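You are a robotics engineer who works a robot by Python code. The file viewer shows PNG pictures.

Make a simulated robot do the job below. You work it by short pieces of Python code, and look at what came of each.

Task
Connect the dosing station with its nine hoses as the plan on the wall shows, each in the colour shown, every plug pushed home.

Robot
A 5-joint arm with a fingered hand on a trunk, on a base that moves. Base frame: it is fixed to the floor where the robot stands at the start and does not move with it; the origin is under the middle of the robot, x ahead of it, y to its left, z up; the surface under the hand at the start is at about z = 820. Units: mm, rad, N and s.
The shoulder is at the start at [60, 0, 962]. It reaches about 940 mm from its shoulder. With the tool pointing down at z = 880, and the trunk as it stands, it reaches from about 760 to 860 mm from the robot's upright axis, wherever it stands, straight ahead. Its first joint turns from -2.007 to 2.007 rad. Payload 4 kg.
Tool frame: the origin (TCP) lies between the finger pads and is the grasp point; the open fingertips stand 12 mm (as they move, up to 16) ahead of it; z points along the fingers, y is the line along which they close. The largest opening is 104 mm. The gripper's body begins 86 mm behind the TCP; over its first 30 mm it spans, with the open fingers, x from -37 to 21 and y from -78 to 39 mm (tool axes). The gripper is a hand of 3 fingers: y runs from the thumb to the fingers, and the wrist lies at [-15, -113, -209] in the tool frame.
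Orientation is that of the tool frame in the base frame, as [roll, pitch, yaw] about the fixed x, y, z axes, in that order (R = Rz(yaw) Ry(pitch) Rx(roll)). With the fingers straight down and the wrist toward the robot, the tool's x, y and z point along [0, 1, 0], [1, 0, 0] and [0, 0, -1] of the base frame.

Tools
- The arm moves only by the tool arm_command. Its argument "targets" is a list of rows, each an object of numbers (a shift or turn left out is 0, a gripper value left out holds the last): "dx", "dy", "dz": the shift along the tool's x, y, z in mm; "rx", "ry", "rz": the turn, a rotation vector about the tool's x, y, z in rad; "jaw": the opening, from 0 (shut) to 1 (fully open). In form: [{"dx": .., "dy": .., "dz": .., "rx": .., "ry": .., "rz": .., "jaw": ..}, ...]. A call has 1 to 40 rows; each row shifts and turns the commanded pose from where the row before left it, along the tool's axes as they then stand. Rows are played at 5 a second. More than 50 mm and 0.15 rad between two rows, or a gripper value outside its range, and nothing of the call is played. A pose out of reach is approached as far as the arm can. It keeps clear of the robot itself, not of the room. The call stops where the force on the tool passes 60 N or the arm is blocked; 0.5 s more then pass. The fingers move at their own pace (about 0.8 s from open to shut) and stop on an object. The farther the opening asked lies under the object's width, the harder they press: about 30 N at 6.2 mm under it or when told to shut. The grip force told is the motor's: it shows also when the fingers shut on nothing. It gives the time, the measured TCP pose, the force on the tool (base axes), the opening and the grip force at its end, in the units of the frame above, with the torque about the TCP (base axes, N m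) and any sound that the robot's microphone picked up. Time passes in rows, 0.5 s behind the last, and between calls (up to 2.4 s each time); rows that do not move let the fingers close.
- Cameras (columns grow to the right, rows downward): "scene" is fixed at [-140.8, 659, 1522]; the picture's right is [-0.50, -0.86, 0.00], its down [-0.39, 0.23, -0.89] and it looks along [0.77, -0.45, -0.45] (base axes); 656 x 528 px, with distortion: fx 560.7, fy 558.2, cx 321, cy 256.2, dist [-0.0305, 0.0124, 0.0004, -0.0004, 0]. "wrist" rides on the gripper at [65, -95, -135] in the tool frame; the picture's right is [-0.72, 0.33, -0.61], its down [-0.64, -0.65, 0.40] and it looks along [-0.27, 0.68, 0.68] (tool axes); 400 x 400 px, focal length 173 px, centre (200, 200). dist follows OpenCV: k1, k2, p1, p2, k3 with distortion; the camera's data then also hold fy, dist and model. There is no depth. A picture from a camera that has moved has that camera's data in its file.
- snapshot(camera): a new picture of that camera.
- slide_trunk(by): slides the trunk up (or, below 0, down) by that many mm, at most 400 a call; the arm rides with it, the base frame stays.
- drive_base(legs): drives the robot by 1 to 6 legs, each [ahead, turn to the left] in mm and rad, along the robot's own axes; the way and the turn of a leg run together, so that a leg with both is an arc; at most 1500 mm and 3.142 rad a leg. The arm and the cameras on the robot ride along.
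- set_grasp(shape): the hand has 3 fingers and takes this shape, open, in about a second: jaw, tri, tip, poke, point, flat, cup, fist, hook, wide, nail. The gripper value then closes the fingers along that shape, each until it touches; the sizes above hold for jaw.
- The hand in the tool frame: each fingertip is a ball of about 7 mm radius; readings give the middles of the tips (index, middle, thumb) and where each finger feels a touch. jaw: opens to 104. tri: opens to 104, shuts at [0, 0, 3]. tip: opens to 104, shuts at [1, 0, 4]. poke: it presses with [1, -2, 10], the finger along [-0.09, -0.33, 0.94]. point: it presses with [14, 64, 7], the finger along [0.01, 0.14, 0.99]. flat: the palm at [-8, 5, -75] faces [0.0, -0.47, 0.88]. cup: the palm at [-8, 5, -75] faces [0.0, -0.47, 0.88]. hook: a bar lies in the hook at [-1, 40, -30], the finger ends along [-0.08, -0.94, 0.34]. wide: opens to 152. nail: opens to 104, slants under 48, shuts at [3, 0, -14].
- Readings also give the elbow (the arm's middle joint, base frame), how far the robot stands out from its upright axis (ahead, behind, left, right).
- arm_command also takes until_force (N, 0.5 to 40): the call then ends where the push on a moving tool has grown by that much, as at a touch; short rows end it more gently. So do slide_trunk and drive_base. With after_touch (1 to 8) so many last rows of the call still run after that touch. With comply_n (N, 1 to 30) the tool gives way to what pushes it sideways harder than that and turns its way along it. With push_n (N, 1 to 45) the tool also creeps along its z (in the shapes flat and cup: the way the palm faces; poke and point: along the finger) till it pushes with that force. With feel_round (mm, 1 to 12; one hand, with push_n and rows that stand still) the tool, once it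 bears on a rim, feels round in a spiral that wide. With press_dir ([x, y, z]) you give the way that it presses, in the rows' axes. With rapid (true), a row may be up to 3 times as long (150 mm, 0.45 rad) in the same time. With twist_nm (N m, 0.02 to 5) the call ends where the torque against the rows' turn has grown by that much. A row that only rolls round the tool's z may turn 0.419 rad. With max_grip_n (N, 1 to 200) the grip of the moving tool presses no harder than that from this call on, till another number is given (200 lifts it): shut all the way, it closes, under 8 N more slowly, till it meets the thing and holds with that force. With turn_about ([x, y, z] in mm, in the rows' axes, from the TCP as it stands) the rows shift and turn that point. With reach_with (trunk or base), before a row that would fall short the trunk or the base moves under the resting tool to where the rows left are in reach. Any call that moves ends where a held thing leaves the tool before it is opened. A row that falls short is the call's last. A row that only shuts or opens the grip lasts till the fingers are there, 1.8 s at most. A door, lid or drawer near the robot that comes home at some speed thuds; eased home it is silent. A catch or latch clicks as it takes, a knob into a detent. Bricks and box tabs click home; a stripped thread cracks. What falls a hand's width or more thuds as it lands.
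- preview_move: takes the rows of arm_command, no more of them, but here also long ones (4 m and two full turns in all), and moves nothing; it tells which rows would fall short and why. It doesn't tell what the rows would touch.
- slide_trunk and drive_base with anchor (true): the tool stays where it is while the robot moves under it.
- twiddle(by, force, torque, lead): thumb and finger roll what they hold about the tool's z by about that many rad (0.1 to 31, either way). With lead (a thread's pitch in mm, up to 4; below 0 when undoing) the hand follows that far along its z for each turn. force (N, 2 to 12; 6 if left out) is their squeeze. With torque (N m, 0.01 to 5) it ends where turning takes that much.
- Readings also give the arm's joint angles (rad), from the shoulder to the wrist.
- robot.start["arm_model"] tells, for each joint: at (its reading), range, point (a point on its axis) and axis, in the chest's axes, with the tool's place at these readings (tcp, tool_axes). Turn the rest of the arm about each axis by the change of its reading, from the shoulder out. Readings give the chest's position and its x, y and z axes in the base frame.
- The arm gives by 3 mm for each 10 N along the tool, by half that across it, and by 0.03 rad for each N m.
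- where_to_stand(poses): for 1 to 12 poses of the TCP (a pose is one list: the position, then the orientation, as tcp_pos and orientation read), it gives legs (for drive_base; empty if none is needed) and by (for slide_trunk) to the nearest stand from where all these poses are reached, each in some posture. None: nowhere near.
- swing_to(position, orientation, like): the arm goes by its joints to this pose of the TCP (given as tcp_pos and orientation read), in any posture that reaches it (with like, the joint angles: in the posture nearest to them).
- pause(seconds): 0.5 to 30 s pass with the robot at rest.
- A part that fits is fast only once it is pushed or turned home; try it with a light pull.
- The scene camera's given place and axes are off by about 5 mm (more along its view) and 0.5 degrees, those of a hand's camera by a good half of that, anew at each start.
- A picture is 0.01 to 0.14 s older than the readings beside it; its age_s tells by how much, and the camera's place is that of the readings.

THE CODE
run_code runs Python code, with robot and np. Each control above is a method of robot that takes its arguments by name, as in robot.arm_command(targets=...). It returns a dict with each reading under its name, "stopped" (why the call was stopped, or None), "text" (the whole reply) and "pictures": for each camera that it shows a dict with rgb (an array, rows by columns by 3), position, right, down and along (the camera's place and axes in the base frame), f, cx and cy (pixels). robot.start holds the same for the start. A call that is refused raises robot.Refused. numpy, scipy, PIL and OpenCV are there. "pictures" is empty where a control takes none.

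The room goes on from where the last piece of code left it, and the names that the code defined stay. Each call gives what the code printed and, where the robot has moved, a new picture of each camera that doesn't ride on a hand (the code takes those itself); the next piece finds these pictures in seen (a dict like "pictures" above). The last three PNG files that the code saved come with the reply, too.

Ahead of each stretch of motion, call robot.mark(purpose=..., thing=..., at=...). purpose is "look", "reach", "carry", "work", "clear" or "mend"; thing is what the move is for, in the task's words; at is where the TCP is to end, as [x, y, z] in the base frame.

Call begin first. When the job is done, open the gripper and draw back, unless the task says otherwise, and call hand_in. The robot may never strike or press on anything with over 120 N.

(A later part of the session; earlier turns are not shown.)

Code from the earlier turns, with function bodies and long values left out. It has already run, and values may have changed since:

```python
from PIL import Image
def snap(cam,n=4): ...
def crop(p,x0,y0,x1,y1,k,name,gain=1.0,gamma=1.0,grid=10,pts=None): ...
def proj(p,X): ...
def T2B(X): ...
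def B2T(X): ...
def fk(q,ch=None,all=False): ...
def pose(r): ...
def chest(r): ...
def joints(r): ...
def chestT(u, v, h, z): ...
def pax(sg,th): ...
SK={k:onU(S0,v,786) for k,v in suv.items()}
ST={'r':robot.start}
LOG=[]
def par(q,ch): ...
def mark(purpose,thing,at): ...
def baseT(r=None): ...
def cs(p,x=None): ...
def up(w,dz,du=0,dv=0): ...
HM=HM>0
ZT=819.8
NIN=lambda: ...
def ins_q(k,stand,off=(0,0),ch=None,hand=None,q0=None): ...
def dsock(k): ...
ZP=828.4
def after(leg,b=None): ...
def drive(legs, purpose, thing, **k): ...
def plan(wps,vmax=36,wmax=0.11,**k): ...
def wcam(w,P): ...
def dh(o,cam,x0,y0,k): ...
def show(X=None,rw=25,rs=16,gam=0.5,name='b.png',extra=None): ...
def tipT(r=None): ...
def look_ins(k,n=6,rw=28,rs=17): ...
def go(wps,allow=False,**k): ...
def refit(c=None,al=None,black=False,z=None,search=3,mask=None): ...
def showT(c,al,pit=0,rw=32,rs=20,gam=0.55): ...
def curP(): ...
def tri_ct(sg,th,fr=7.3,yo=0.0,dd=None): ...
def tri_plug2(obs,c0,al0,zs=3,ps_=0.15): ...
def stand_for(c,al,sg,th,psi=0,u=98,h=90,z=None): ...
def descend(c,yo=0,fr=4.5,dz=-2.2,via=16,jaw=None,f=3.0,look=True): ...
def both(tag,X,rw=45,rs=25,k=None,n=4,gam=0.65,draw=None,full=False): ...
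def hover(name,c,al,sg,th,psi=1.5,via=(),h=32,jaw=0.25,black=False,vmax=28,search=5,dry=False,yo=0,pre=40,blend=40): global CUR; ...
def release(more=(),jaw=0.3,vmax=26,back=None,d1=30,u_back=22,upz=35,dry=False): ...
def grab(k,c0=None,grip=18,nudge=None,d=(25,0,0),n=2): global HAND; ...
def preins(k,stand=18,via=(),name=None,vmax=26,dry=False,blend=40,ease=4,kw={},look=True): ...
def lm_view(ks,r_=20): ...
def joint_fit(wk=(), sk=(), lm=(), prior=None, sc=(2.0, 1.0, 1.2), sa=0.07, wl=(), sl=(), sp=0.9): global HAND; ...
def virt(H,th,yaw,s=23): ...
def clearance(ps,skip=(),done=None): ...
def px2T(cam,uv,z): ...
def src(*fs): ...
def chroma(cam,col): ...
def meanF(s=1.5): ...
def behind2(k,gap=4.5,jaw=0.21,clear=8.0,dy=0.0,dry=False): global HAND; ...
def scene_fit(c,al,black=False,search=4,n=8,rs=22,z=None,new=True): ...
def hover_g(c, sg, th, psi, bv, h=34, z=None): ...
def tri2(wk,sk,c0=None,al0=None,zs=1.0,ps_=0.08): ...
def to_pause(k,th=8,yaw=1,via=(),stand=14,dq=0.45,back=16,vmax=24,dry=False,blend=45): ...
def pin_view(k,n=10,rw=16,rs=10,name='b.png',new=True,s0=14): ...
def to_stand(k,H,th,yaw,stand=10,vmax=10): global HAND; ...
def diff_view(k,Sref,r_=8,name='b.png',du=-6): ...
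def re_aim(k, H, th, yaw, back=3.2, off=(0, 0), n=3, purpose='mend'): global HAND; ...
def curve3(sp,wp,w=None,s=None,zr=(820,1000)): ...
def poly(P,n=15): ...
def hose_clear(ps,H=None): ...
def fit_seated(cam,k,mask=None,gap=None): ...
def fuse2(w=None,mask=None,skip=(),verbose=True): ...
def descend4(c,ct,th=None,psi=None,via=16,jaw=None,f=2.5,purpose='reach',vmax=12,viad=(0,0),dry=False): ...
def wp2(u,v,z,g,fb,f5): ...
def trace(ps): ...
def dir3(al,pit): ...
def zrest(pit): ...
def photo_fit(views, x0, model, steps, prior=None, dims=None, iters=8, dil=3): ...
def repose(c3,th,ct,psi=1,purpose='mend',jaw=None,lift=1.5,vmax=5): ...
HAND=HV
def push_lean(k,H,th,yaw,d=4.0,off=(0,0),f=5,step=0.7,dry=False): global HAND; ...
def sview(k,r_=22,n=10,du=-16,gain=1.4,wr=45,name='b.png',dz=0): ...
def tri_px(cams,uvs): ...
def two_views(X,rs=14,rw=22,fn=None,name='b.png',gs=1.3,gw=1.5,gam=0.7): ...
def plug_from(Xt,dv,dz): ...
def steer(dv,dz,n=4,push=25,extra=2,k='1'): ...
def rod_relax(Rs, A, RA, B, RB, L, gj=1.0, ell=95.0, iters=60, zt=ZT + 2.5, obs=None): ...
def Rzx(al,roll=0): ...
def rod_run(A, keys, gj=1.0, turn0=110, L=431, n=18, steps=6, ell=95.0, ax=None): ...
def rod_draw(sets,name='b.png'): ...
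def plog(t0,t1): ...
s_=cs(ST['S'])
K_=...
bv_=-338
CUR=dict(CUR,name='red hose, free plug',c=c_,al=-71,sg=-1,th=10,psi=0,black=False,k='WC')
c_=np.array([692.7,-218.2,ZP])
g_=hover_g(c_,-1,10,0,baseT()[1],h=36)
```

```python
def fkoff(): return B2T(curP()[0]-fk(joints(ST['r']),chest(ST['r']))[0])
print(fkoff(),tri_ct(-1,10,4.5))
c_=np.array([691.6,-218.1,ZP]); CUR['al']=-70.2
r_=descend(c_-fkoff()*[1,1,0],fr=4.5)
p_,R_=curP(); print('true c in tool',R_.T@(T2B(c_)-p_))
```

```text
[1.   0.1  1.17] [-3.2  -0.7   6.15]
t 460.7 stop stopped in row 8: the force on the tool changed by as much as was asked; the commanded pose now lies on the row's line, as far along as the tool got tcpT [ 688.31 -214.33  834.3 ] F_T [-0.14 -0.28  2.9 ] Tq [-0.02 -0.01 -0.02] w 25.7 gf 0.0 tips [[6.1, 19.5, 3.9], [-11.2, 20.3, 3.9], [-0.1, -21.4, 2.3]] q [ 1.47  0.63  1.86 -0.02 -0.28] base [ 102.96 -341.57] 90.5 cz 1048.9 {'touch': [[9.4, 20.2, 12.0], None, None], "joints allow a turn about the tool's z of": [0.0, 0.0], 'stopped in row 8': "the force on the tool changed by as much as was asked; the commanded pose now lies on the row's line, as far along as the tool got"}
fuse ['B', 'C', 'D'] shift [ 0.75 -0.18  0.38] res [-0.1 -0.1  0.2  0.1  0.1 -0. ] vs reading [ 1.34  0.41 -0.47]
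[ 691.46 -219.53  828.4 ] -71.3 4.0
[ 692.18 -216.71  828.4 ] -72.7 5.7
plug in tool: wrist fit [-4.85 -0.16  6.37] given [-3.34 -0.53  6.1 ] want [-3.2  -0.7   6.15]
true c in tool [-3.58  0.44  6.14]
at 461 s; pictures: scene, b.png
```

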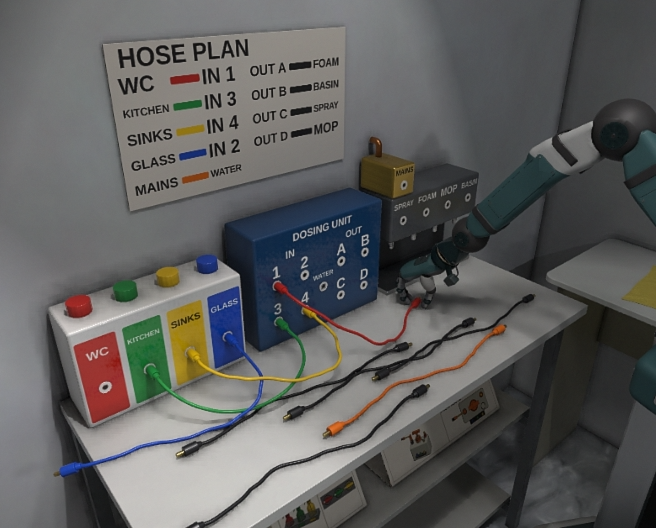

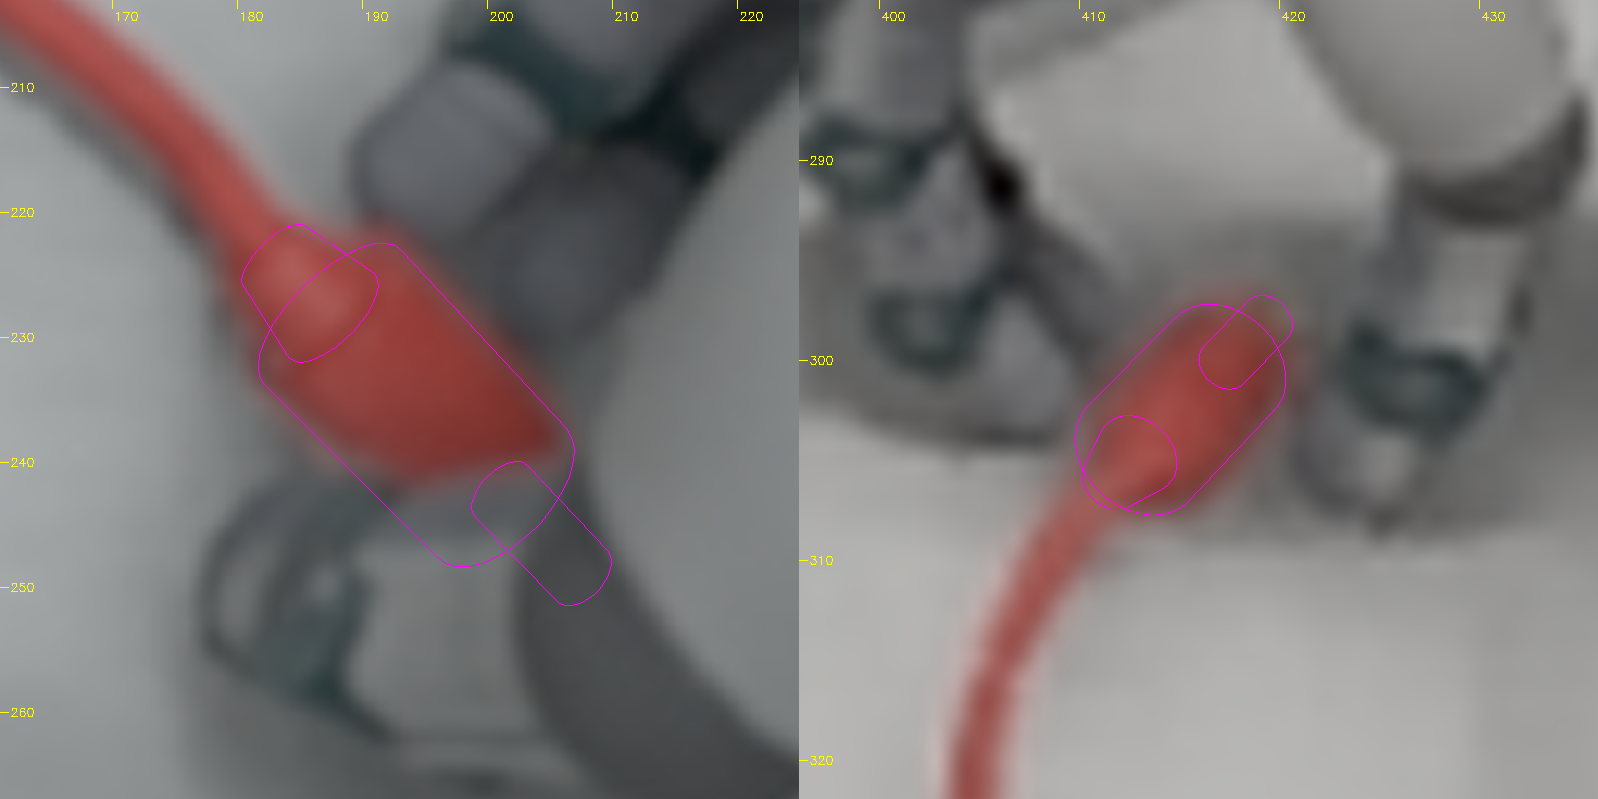

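```python
mark('reach',CUR['name'],pose(ST['r'])[0])
r_=grab('WC',c0=[-2.7,-0.7,6.2],grip=12,nudge=[0.9,-1.0,0],d=(30,-4,4))
```

```text
t 462.2 stop None tcpT [ 690.07 -215.41  834.6 ] F_T [-1.32  0.61  1.8 ] Tq [ 0.03 -0.03  0.02] w 12.8 gf 12.2 tips [[6.3, 11.7, 4.5], [-10.7, 12.5, 2.6], [-0.2, -13.4, 3.5]] q [ 1.47  0.63  1.85 -0.01 -0.29] base [ 102.96 -341.57] 90.5 cz 1048.9 {'mean force': [0.42, 0.71, 2.09], 'touch': [[6.3, 8.1, 5.6], [-10.8, 7.5, 5.4], [-0.5, -9.1, 2.9]], "joints allow a turn about the tool's z of": [0.0, 0.0]}
tips T [ 699.31 -206.42  829.06  705.5  -221.64  833.91  677.69 -220.61  831.19]
5 rows max 9.5 0.002 every row is in reach
t 463.6 stop None tcpT [ 687.34 -212.15  861.6 ] F_T [ 0.23  0.17 -0.8 ] Tq [-0.02 -0.04  0.01] w 11.4 gf 11.3 tips [[5.1, 11.7, 4.1], [-10.8, 12.0, 3.3], [-0.2, -13.4, 3.5]] q [ 1.46  0.57  1.87  0.04 -0.28] base [ 102.96 -341.57] 90.5 cz 1048.9 {'touch': [[5.3, 6.7, 3.6], [-10.8, 7.1, 4.9], [0.5, -8.1, 3.1]], "joints allow a turn about the tool's z of": [0.0, 0.0]}
  err [ 0.38 -1.45 -1.34] [ 0.2  1.2 -4.2]
fuse ['B', 'C', 'D', 'SPRAY'] shift [0.85 0.48 0.82] res [ 0.2 -0.2  0.1 -0.   0.   0.  -0.2  0. ] vs reading [0.1  0.53 0.92]
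at 464 s; pictures: scene, b.png
```

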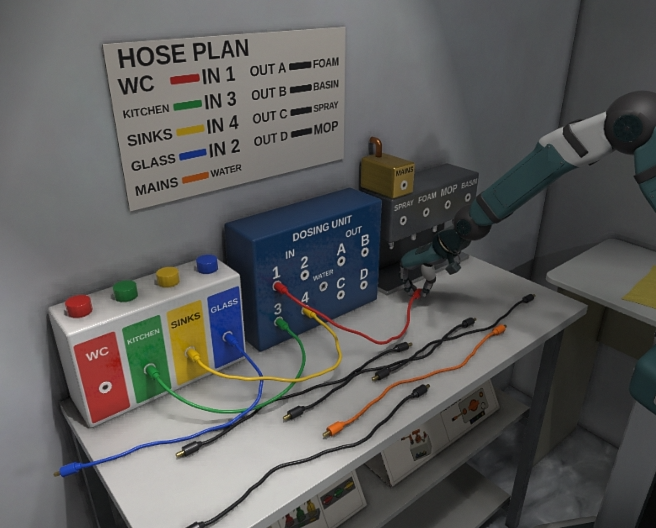

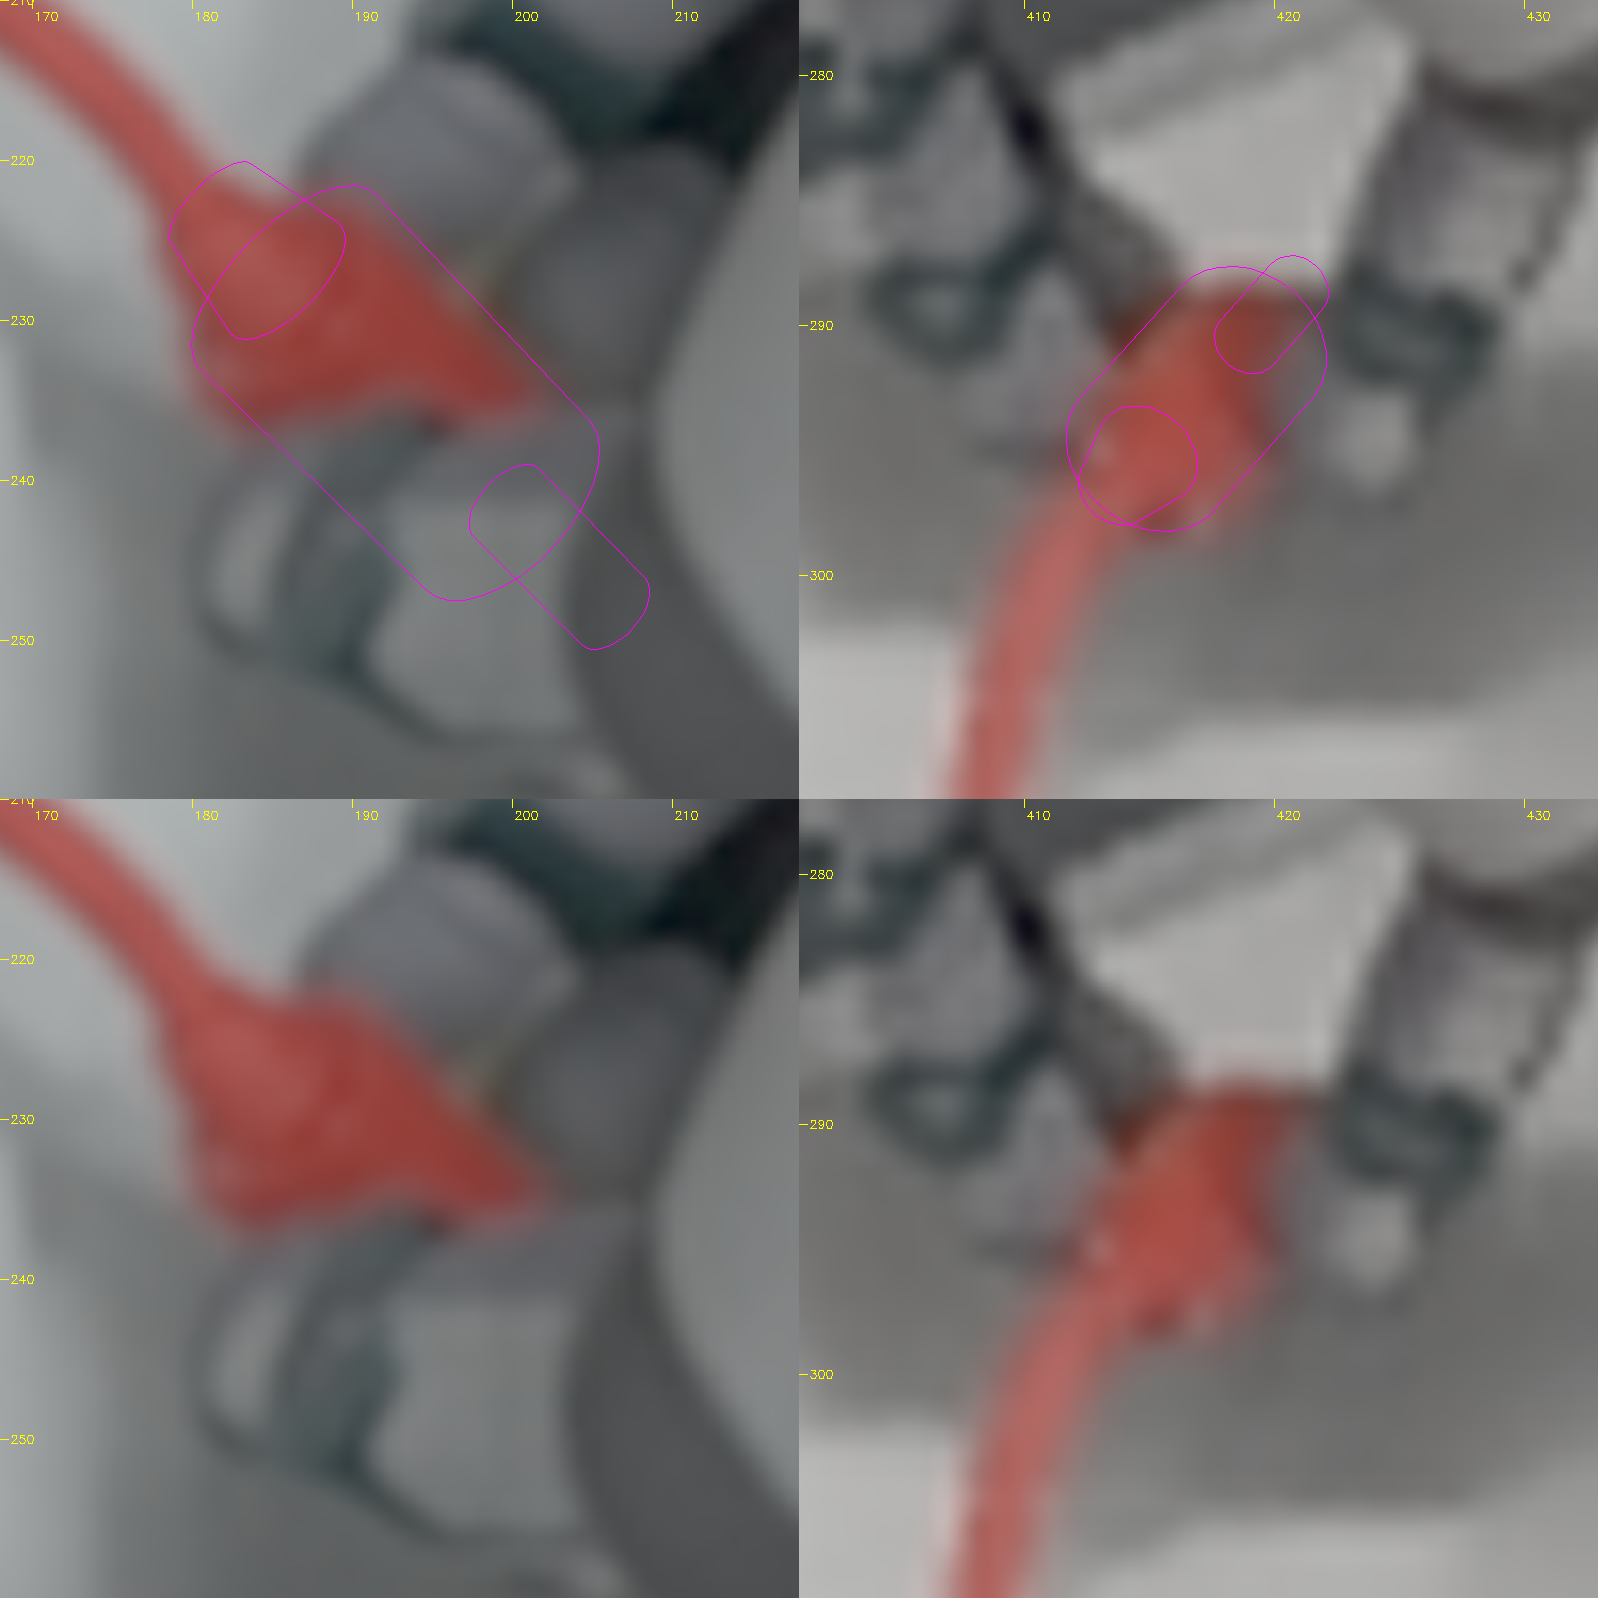

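```python
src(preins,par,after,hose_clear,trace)
bv_=235; b_=baseT(); print(after([bv_-b_[1],0],b_))
ch1_=chestT(*after([bv_-b_[1],0],b_)[:3],b_[3]); Hv_=virt(HAND,14,-2.5); gI_=par(ins_q('WC',18,ch=ch1_,hand=Hv_),ch1_); print(B2T(gI_[:3]),gI_[3:],par(joints(ST['r']),chest(ST['r']))[3:])
w1_=wp2(660,-205,925,gI_,0.2,0.15); w2_=wp2(615,-190,990,gI_,0.5,0.4)
qs_,ps_=plan([w1_,w2_],vmax=24,blend=40,ease=3); print(len(qs_),clearance(ps_))
for p_,R_ in ps_[::2]+ps_[-1:]:
    a_=B2T(R_@HAND['a']); print(B2T(p_).round(),np.degrees([np.arctan2(a_[1],a_[0]),np.arcsin(a_[2])]).round(),B2T(R_[:,1]).round(2))
```

```text
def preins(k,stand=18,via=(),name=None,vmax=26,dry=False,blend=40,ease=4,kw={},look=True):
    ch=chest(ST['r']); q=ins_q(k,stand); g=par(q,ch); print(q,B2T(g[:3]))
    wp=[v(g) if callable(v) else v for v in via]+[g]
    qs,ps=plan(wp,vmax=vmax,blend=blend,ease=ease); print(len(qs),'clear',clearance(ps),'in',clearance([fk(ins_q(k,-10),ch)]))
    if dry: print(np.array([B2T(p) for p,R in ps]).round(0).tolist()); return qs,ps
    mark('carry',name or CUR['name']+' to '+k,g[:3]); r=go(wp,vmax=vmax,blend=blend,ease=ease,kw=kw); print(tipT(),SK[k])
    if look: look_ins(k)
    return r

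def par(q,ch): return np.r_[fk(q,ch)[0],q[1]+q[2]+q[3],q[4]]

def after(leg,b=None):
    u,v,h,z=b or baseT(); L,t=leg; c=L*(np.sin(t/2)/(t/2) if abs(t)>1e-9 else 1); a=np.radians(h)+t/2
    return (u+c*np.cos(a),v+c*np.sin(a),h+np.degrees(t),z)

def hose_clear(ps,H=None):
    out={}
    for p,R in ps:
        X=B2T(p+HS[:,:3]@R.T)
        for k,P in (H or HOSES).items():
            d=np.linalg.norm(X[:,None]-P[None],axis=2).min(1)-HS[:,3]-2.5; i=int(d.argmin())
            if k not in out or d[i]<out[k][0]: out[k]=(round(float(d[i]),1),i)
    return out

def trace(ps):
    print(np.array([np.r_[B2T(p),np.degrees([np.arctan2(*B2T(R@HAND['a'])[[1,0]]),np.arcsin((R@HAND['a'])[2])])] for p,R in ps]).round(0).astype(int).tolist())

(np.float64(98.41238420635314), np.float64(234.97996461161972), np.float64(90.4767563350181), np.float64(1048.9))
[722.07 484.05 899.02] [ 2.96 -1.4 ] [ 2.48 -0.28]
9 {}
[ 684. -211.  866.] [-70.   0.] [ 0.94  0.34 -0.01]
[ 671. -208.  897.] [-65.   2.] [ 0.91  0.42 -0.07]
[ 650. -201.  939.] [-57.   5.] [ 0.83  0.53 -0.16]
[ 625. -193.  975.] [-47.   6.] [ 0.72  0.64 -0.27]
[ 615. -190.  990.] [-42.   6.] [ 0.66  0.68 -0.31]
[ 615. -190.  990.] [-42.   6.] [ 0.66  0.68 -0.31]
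at 464 s; pictures: none, as the robot has not moved
```

```python
mark('carry','red hose, free plug to WC',T2B(SK['WC'])-NIN()*40)
r_=go([w1_,w2_],vmax=24,blend=40,ease=3)
def held(r=None,lo=8,hi=14):
    r=r or ST['r']; T=r.get('touch') or [None]; return lo<r['width']<hi and all(t is not None for t in T)
if held():
    r_=drive([[bv_-baseT()[1],0]],'carry','red hose, free plug to WC')
p_,R_=pose(ST['r']); both('carry',p_+R_@HAND['c'],n=6); fuse2(); show()
```

```text
9 rows max 23.7 0.103 every row is in reach
t 465.8 stop None tcpT [ 614.25 -190.72  989.4 ] F_T [-0.33 -0.15 -0.8 ] Tq [ 0.02 -0.01 -0.02] w 11.1 gf 11.8 tips [[5.5, 11.0, 4.6], [-10.8, 12.0, 3.3], [-0.2, -13.4, 3.5]] q [ 1.37  0.28  1.82  0.62 -0.73] base [ 102.96 -341.57] 90.5 cz 1048.9 {'touch': [[5.7, 6.2, 4.5], [-11.5, 6.9, 4.5], [0.1, -8.5, 2.6]], "joints allow a turn about the tool's z of": [0.0, 0.0]}
  err [-0.75 -0.72 -0.6 ] [-0.3 -4.6  4.1]
t 468.9 stop None tcpT [610.62 376.72 989.8 ] F_T [ 0.49 -0.08  0.8 ] Tq [-0.04 -0.02  0.  ] w 10.1 gf 12.4 tips [[7.5, 10.3, 4.1], [-10.8, 12.0, 3.3], [-0.2, -13.4, 3.5]] q [ 1.38  0.28  1.82  0.62 -0.73] base [ 99.39 226.97] 90.3 cz 1050.5 {'touch': [[6.5, 5.7, 4.4], [-10.4, 7.7, 6.2], [0.0, -9.5, 3.6]]}
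planned [  98.31  234.98   90.48 1048.9 ] got [  97.77  224.99   90.39 1050.5 ]
fuse ['WC', 'GLASS', '3', '4', '1'] shift [-0.06 -1.7   0.04] res/sg [ 1.   0.7 -0.2  0.5 -0.2  0.3 -0.3 -0.6 -0.4  0.2] vs reading [-1.02 -1.53 -0.27] [('GLASS', [2.6, 0.5], 6.6), ('3', [2.9, 0.8], 6.0), ('4', [2.6, 1.2], 15.4), ('1', [2.9, 0.8], 9.1)]
at 470 s; pictures: scene, b.png
```

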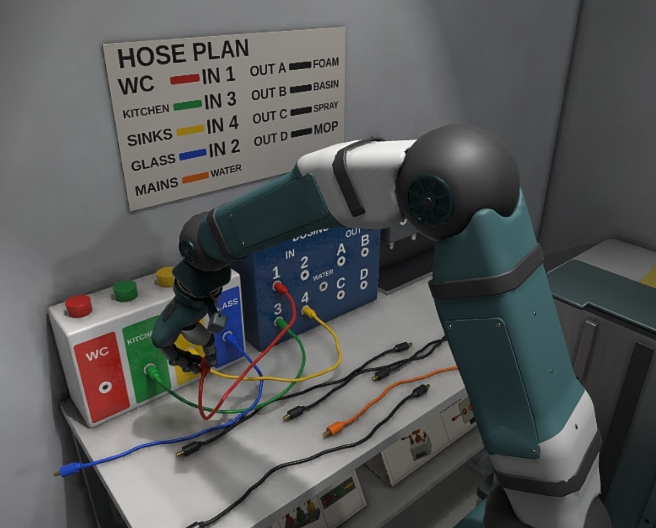

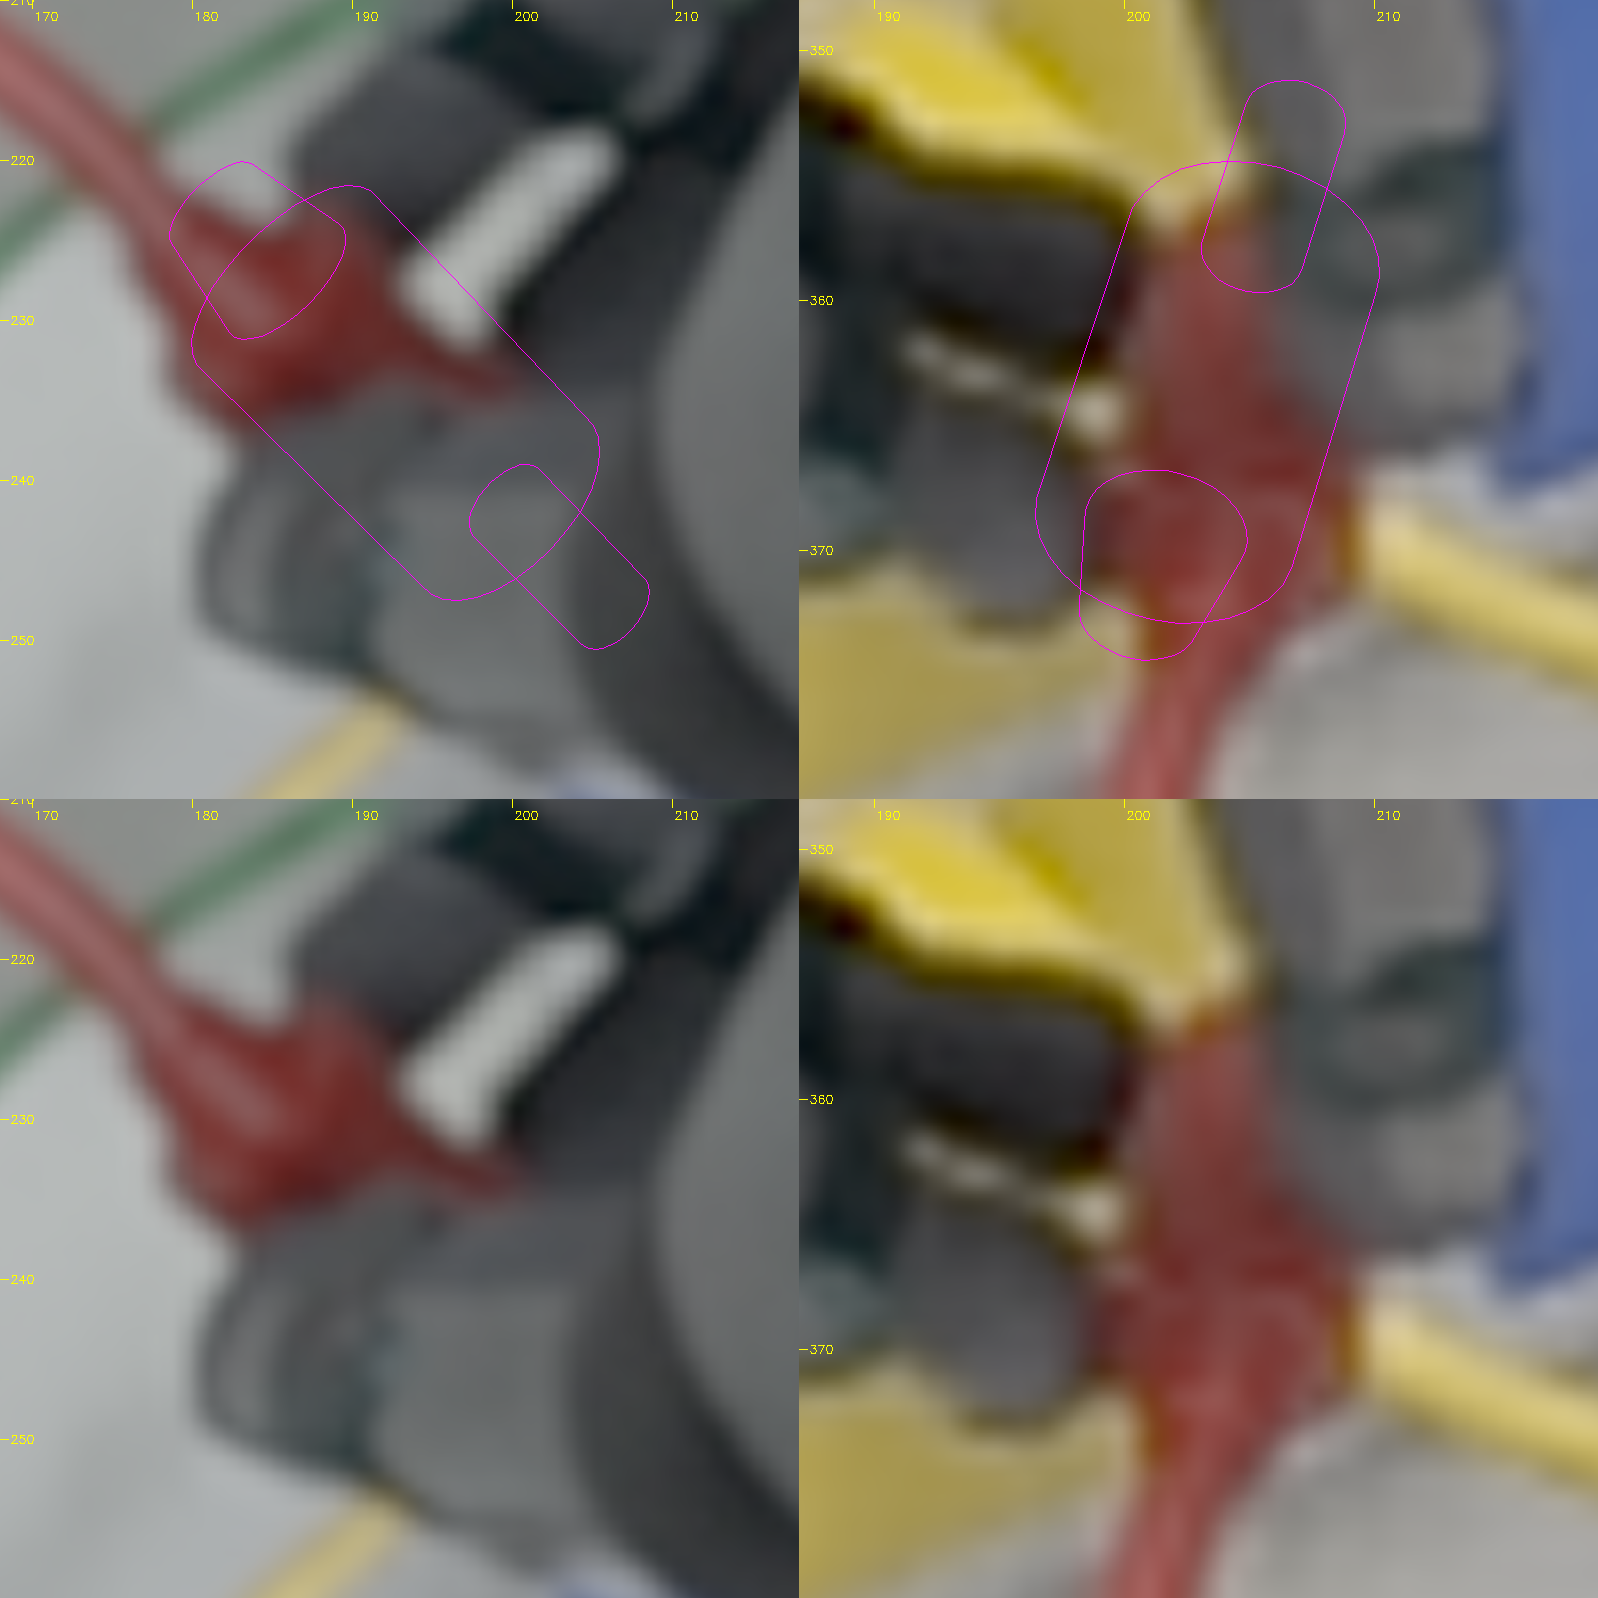

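```python
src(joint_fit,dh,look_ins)
p_,R_=curP(); w_=wcam(ST['W'],curP()); s_=cs(ST['S'])
for nm,cam in (('w',w_),('s',s_)):
    X=p_+R_@np.array([8,-1,5]); u0=proj(cam,X)[0]; print(nm,u0,[(proj(cam,X+R_[:,i])[0]-u0).round(2) for i in range(3)])
for t in ST['r']['fingertips']: print(proj(s_,p_+R_@np.array(t))[0],proj(w_,p_+R_@np.array(t))[0])
```

```text
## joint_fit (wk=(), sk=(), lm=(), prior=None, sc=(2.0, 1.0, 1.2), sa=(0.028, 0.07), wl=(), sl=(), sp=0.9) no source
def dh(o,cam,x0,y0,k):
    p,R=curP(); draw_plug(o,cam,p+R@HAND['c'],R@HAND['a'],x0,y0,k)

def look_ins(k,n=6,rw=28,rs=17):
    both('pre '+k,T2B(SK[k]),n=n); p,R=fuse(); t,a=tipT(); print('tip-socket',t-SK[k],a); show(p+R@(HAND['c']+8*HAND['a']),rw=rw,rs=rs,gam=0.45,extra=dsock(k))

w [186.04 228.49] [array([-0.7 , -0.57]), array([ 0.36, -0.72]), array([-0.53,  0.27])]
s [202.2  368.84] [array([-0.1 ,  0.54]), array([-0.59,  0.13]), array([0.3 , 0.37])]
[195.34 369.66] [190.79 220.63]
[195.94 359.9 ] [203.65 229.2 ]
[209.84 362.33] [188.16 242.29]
at 470 s; pictures: none, as the robot has not moved
```

```python
HI=dict(c=np.array([-2.7,-1.5,7.0]),a=pax(-1,7)); HAND=virt(HI,13,-2.5)
qs_,ps_=preins('WC',stand=17,via=[lambda g:wp2(670,450,945,g,0.7,0.7)],vmax=18,dry=True); print(hose_clear(ps_))
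r_=preins('WC',stand=17,via=[lambda g:wp2(670,450,945,g,0.7,0.7)],vmax=18,look=False)
HAND=dict(HI); both('pre WC',T2B(SK['WC']),n=10,full=True); fuse2(); p_,R_=curP(); print(tipT()[0]-SK['WC'],tipT()[1]); show(p_+R_@(HAND['c']+4*HAND['a']),rw=28,rs=19,gam=0.5,extra=dsock('WC'))
```

```text
[ 1.22  0.93  1.01  1.05 -1.38] [723.03 484.73 898.61]
14 clear {} in {'can': (0.7, 1)}
[[610.0, 379.0, 989.0], [615.0, 384.0, 985.0], [622.0, 393.0, 980.0], [631.0, 404.0, 973.0], [641.0, 416.0, 966.0], [652.0, 428.0, 958.0], [662.0, 440.0, 950.0], [674.0, 450.0, 941.0], [685.0, 459.0, 932.0], [697.0, 468.0, 922.0], [708.0, 475.0, 912.0], [716.0, 480.0, 905.0], [721.0, 483.0, 900.0], [723.0, 485.0, 899.0]]
{'blue': (150.2, 8), 'green': (201.9, 8), 'yellow': (126.5, 1)}
[ 1.22  0.93  1.01  1.05 -1.38] [723.03 484.73 898.61]
14 clear {} in {'can': (0.7, 1)}
14 rows max 17.6 0.1 every row is in reach
t 470.9 stop stopped in row 2: the held thing left the tool; the commanded pose is now the measured one tcpT [610.48 376.44 990.6 ] F_T [-0.18  0.13  0.8 ] Tq [0.01 0.03 0.02] w 0.0 gf 4.9 tips [[6.5, 3.6, 3.9], [-11.9, 5.7, 4.2], [-0.3, -7.7, 3.0]] q [ 1.37  0.28  1.81  0.62 -0.74] base [ 99.39 226.97] 90.3 cz 1049.6 {"joints allow a turn about the tool's z of": [0.0, 0.0], 'heard': 'thud', 'stopped in row 2': 'the held thing left the tool; the commanded pose is now the measured one'}
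  err [-112.55 -108.3    91.99] [ 250.9 -190.7 -763.9]
Traceback (most recent call last):
  File "code317", line 3, in <module>
    r_=preins('WC',stand=17,via=[lambda g:wp2(670,450,945,g,0.7,0.7)],vmax=18,look=False)
  File "code164", line 6, in preins
    mark('carry',name or CUR['name']+' to '+k,g[:3]); r=go(wp,vmax=vmax,blend=blend,ease=ease,kw=kw); print(tipT(),SK[k])
                                                        ~~^^^^^^^^^^^^^^^^^^^^^^^^^^^^^^^^^^^^^^^^^^
  File "code52", line 6, in go
    if isinstance(r,dict) and r['stopped'] and not allow and 'as much as was asked' not in r['stopped']: raise Halt(r['stopped'])
                                                                                                         ^^^^^^^^^^^^^^^^^^^^^^^^
Halt: stopped in row 2: the held thing left the tool; the commanded pose is now the measured one
at 471 s; pictures: scene
```

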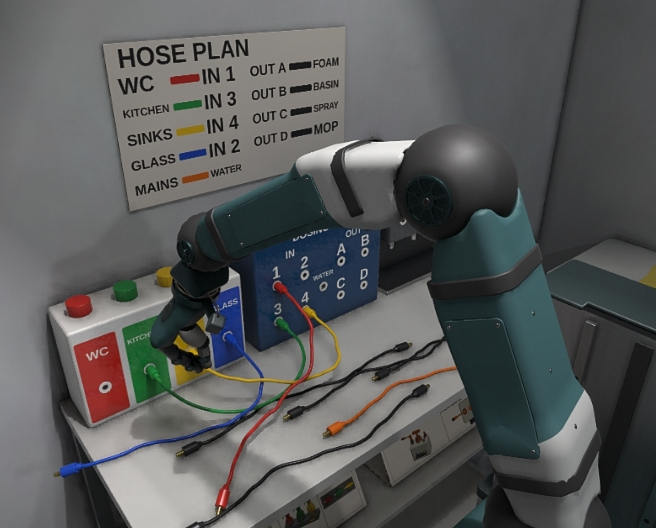

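```python
def plog2(t0,t1):
    for r_ in LOG:
        if t0<=r_['t']<=t1:
            p_,R_=pose(r_); T=r_.get('touch'); print(r_['t'],r_['shape'],B2T(p_).round().astype(int),'w',r_['width'],'gf',r_['gripper_force'],str(r_['fingertips']).replace(' ',''),''.join('-' if t is None else 'x' for t in T) if T else '','xz',round(R_[2,0],2),r_.get('heard',''))
plog2(50,182)
```

```text
50.4 jaw [609  59 989] w 32.8 gf 0.1 [[6.2,23.5,4.0],[-11.1,23.0,4.2],[0.5,-24.7,2.8]]  xz -0.32 
53.4 jaw [ 652 -148  870] w 24.1 gf 0.1 [[5.7,18.3,4.1],[-10.9,19.1,3.9],[-0.2,-20.4,2.6]]  xz -0.26 
55.6 jaw [ 651 -145  834] w 24.1 gf 0.0 [[5.7,18.3,4.1],[-10.9,19.1,3.9],[-0.2,-20.4,2.6]] x-- xz -0.26 
57.3 jaw [ 651 -147  835] w 9.2 gf 17.6 [[7.6,10.7,3.6],[-11.3,9.7,4.0],[-1.1,-12.9,2.2]] xxx xz -0.26 
59.0 jaw [ 650 -147  923] w 7.0 gf 17.3 [[7.6,10.7,3.6],[-10.5,10.2,4.5],[-1.5,-13.0,3.5]] xxx xz -0.26 
63.1 jaw [708 124 885] w 6.3 gf 17.6 [[8.5,8.7,3.6],[-10.5,10.2,4.5],[-1.3,-12.7,3.4]] xxx xz -0.3 
65.8 jaw [734 128 885] w 4.5 gf 21.0 [[7.4,9.3,3.8],[-11.6,8.4,4.2],[-0.9,-13.5,2.5]] xxx xz -0.31 
67.2 jaw [730 126 884] w 3.7 gf 17.6 [[5.2,8.1,4.4],[-10.5,9.3,5.4],[-2.2,-13.7,3.1]] xxx xz -0.26 
68.5 jaw [734 127 888] w 2.2 gf 21.2 [[1.9,8.6,3.5],[-11.3,7.4,3.8],[2.1,-13.4,3.0]] xxx xz -0.26 
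69.6 jaw [724 126 889] w 0.3 gf 19.0 [[6.4,2.7,3.2],[-9.4,2.5,1.9],[-1.2,-4.6,0.6]]  xz -0.26 
75.0 jaw [608 205 950] w 30.1 gf 0.1 [[5.1,23.2,3.5],[-11.4,21.6,3.5],[-0.3,-22.9,3.1]]  xz 0.36 
76.9 jaw [649 379 950] w 30.1 gf 0.1 [[5.1,23.2,3.5],[-11.4,21.6,3.5],[-0.3,-22.9,3.1]]  xz 0.36 
77.8 tip [649 379 950] w 103.1 gf 0.1 [[0.6,57.9,2.8],[-8.5,-4.6,-44.0],[-0.3,-57.4,1.7]]  xz 0.36 
79.3 tip [658 379 863] w 23.6 gf 0.1 [[-0.2,19.2,5.3],[-9.4,-4.0,-46.8],[-1.0,-22.2,2.5]]  xz 0.36 
82.1 tip [647 381 836] w 20.5 gf 0.1 [[0.5,16.7,3.7],[-9.4,-4.0,-46.8],[0.0,-16.8,2.6]]  xz 0.36 
84.4 tip [647 383 836] w 5.9 gf 30.1 [[0.9,10.5,3.6],[-8.0,-3.1,-54.1],[0.0,-13.5,3.1]] x-x xz 0.36 
85.6 tip [649 381 860] w 0.0 gf 30.2 [[1.2,5.0,3.7],[-9.7,-3.9,-48.2],[-1.3,-6.2,3.5]]  xz 0.38 
90.1 tip [693 407 832] w 0.0 gf 30.4 [[5.2,-14.6,-4.2],[-9.0,0.1,-56.3],[-5.6,8.6,-4.2]]  xz 0.34 
91.6 tip [649 383 888] w 0.0 gf 29.8 [[5.2,-14.6,-4.2],[-9.0,0.1,-56.3],[-5.6,8.6,-4.2]]  xz 0.34 
92.5 nail [650 383 888] w 94.7 gf 0.0 [[0.3,51.3,4.8],[-9.2,-3.1,-49.8],[-2.6,-51.3,4.4]]  xz 0.34 
94.8 nail [657 411 858] w 31.6 gf 15.7 [[2.1,22.4,-14.3],[-9.4,-4.1,-47.0],[2.2,-24.5,-14.7]]  xz 0.33 
95.7 tip [657 411 858] w 90.2 gf 0.0 [[0.4,58.5,1.7],[-9.5,-3.1,-47.6],[1.9,-55.6,2.1]]  xz 0.33 
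97.2 tip [654 379 856] w 23.1 gf 0.0 [[0.8,18.4,3.5],[-9.3,-4.7,-46.8],[0.4,-22.7,2.9]]  xz 0.35 
99.2 tip [655 379 833] w 19.8 gf 0.1 [[0.2,17.0,4.4],[-9.3,-4.7,-46.8],[0.9,-18.8,2.9]] --x xz 0.36 
100.7 tip [654 379 833] w 7.0 gf 10.0 [[0.5,13.8,5.0],[-8.9,-1.8,-53.5],[1.2,-12.2,2.9]] x-x xz 0.36 
102.6 tip [653 376 868] w 6.4 gf 4.0 [[1.4,14.3,4.8],[-8.9,-2.9,-56.8],[0.0,-12.7,3.8]] x-x xz 0.36 
107.5 tip [722 399 900] w 7.5 gf 6.7 [[0.0,12.4,4.5],[-9.1,-2.7,-57.6],[0.0,-12.7,3.8]] x-x xz 0.19 
111.5 tip [672 445 918] w 31.9 gf 0.1 [[0.4,23.5,4.3],[-8.2,-4.8,-46.9],[0.6,-23.6,2.9]]  xz 0.0 
112.4 tri [672 445 918] w 99.5 gf 0.1 [[9.0,56.0,3.0],[-9.0,53.5,3.4],[-0.1,-57.7,1.9]]  xz 0.0 
118.5 tri [672 445 918] w 103.6 gf 0.1 [[8.5,59.1,3.1],[-9.1,59.0,3.9],[-0.2,-59.1,1.9]]  xz 0.0 
121.1 tri [693 459 868] w 29.3 gf 0.0 [[8.2,20.3,3.9],[-8.8,21.0,4.0],[-0.3,-22.4,1.9]]  xz 0.18 
123.2 tri [693 460 832] w 29.4 gf 0.0 [[8.2,20.3,3.9],[-9.2,20.6,2.5],[-0.3,-22.4,1.9]] -x- xz 0.18 
125.1 tri [692 460 833] w 11.6 gf 15.3 [[9.2,12.2,3.5],[-9.3,9.4,2.0],[-1.2,-12.3,2.1]] xxx xz 0.18 
126.6 tri [693 461 864] w 9.9 gf 15.3 [[9.2,12.2,3.5],[-7.2,9.5,2.4],[-1.2,-12.3,2.1]] xxx xz 0.18 
130.7 tri [723 405 895] w 9.9 gf 15.3 [[9.2,12.2,3.5],[-7.2,9.5,2.4],[-0.6,-10.3,1.5]] xxx xz 0.06 
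132.9 tri [741 404 896] w 8.2 gf 15.6 [[9.6,12.3,5.1],[-8.8,9.7,3.6],[-1.9,-9.3,2.3]] xxx xz 0.03 
141.4 tri [750 403 896] w 0.2 gf 20.6 [[6.7,1.7,3.5],[-10.1,3.0,2.4],[-0.9,0.8,0.7]] x-- xz 0.03 
145.9 tri [713 428 847] w 0.1 gf 10.1 [[8.4,1.8,3.7],[-10.5,2.9,2.6],[-0.5,0.4,0.9]] x-- xz 0.17 
148.4 tri [712 429 837] w 25.5 gf 0.0 [[9.2,20.1,4.3],[-8.0,20.1,3.9],[-0.1,-20.4,3.2]]  xz 0.18 
149.9 tri [687 436 836] w 25.5 gf 0.1 [[9.2,20.1,4.3],[-8.0,20.1,3.9],[-0.1,-20.4,3.2]]  xz 0.18 
152.1 tri [710 457 833] w 25.6 gf 0.0 [[9.2,20.1,4.3],[-8.0,20.7,3.6],[-0.1,-20.4,3.2]] -x- xz 0.18 
153.6 tri [710 459 835] w 9.8 gf 30.2 [[7.7,11.5,4.2],[-5.8,11.6,3.0],[0.5,-12.8,1.8]] xxx xz 0.18 
155.3 tri [708 461 856] w 7.2 gf 30.3 [[8.3,12.0,3.8],[-10.9,9.1,2.8],[0.8,-13.2,3.1]] xxx xz 0.18 
156.5 tri [708 461 855] w 6.5 gf 29.9 [[8.3,12.0,3.8],[-4.4,10.1,1.9],[2.1,-14.0,3.0]] xxx xz 0.18 
157.5 tri [708 461 855] w 6.8 gf 30.5 [[8.3,12.0,3.8],[-4.4,10.1,1.9],[2.1,-14.0,3.0]] xxx xz 0.18 
160.7 tri [726 398 900] w 7.5 gf 30.3 [[10.9,9.6,3.0],[-6.3,11.1,3.2],[1.7,-13.1,2.8]] xxx xz 0.09 
162.2 tri [731 397 900] w 0.0 gf 25.0 [[10.5,5.3,5.1],[-9.8,-4.1,0.3],[2.2,9.9,-3.4]]  xz 0.06 
163.2 jaw [731 397 900] w 97.1 gf 0.0 [[7.0,53.1,5.0],[-9.9,56.2,5.2],[-0.1,-50.8,4.3]]  xz 0.06 
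167.1 jaw [685 480 868] w 28.3 gf 0.1 [[6.2,21.1,3.3],[-10.6,21.2,4.3],[-0.4,-21.9,2.8]]  xz 0.19 
169.1 jaw [683 481 835] w 28.3 gf 0.0 [[6.2,21.1,3.3],[-10.6,21.2,4.3],[-0.4,-21.9,2.8]]  xz 0.19 
170.9 jaw [681 482 835] w 11.0 gf 15.7 [[5.8,13.5,4.2],[-10.7,14.4,2.7],[0.1,-12.6,2.9]] xxx xz 0.19 
172.2 jaw [683 477 857] w 11.0 gf 16.1 [[6.1,13.9,3.5],[-10.7,14.4,2.7],[0.1,-12.6,2.9]] xxx xz 0.19 
175.9 jaw [726 401 900] w 11.0 gf 16.1 [[6.7,14.6,4.3],[-10.9,15.2,3.8],[-0.7,-11.2,2.5]] xxx xz 0.08 
180.8 jaw [747 400 899] w 10.5 gf 14.4 [[7.3,12.8,3.9],[-10.9,15.2,3.8],[-0.3,-10.8,3.0]] xxx xz 0.11
at 471 s; pictures: none, as the robot has not moved
```

```python
ST['S']=snap('scene',12); s_=cs(ST['S']); c_=px2T(s_,[223,497],ZP)[0]; print(c_)
f_=scene_fit(c_,120,new=False,rs=22)
crop(s_,170,430,290,528,9,'a.png',gamma=0.7,grid=10)
print(px2T(s_,[[205,523],[218,517],[230,509],[245,496],[260,481]],ZT+2.5))
```

```text
[497.57 418.05 828.4 ]
[500.   421.67 828.4 ] 139.4 8.8
[[479.45 458.91 822.3 ]
 [476.45 439.44 822.3 ]
 [477.29 418.86 822.3 ]
 [482.98 389.34 822.3 ]
 [492.15 356.19 822.3 ]]
at 472 s; pictures: b.png, a.png
```

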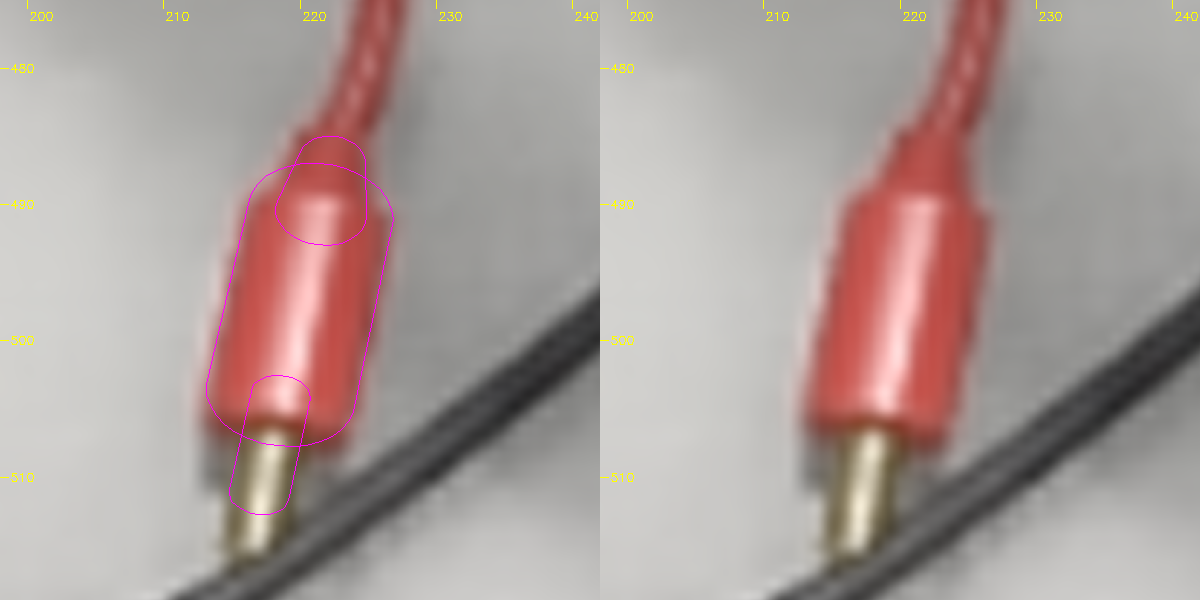

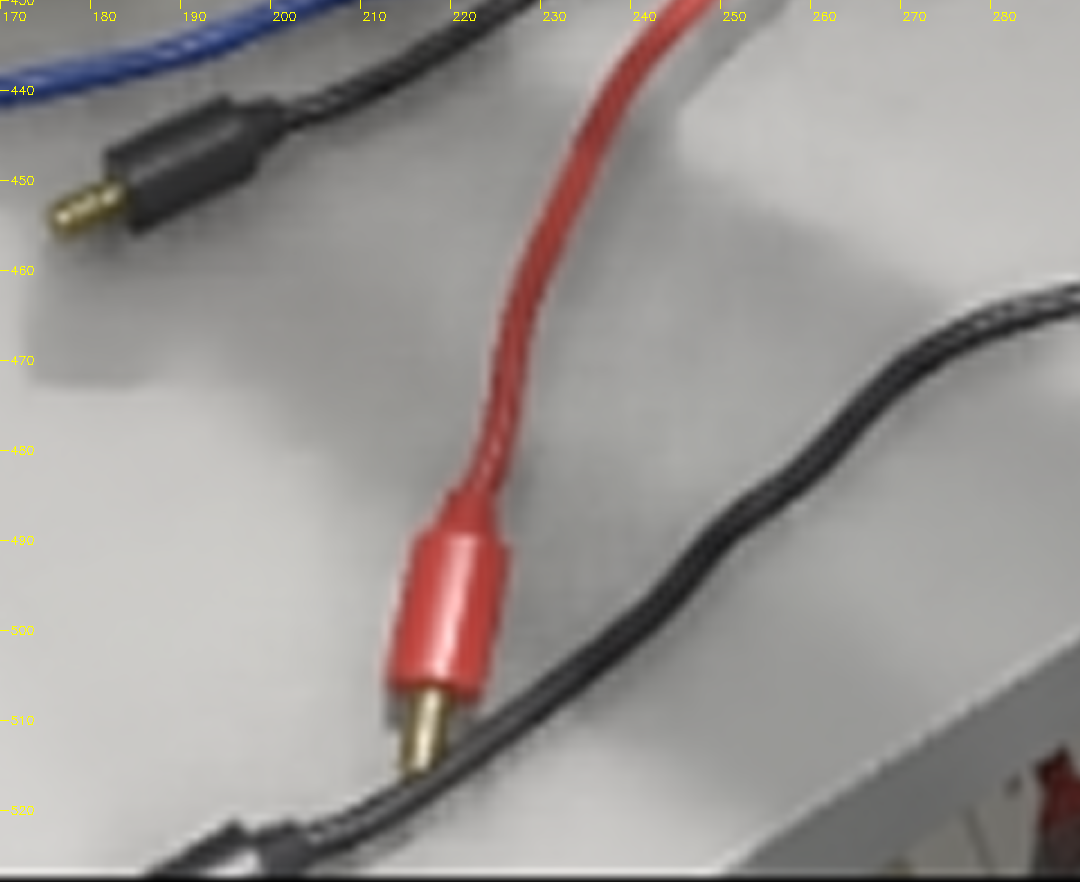

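```python
both('red down',T2B([500,421,835]),n=8,rw=25,rs=25,full=True); fuse2()
print(proj(wcam(ST['W'],curP()),T2B([500,421,835]))); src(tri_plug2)
```

```text
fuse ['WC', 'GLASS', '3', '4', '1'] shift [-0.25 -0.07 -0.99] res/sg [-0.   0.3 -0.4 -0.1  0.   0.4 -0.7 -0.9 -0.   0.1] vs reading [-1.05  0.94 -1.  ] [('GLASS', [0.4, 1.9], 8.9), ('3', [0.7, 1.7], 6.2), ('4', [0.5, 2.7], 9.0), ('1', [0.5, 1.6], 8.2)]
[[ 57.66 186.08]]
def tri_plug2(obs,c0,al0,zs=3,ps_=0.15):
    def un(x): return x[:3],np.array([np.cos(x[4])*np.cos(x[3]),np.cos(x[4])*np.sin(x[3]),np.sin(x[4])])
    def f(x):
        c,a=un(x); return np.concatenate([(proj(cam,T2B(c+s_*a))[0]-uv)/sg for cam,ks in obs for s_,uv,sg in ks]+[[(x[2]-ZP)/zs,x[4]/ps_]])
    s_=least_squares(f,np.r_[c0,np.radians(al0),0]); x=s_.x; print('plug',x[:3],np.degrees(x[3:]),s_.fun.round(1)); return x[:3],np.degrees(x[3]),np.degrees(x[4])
at 472 s; pictures: b.png, a.png
```

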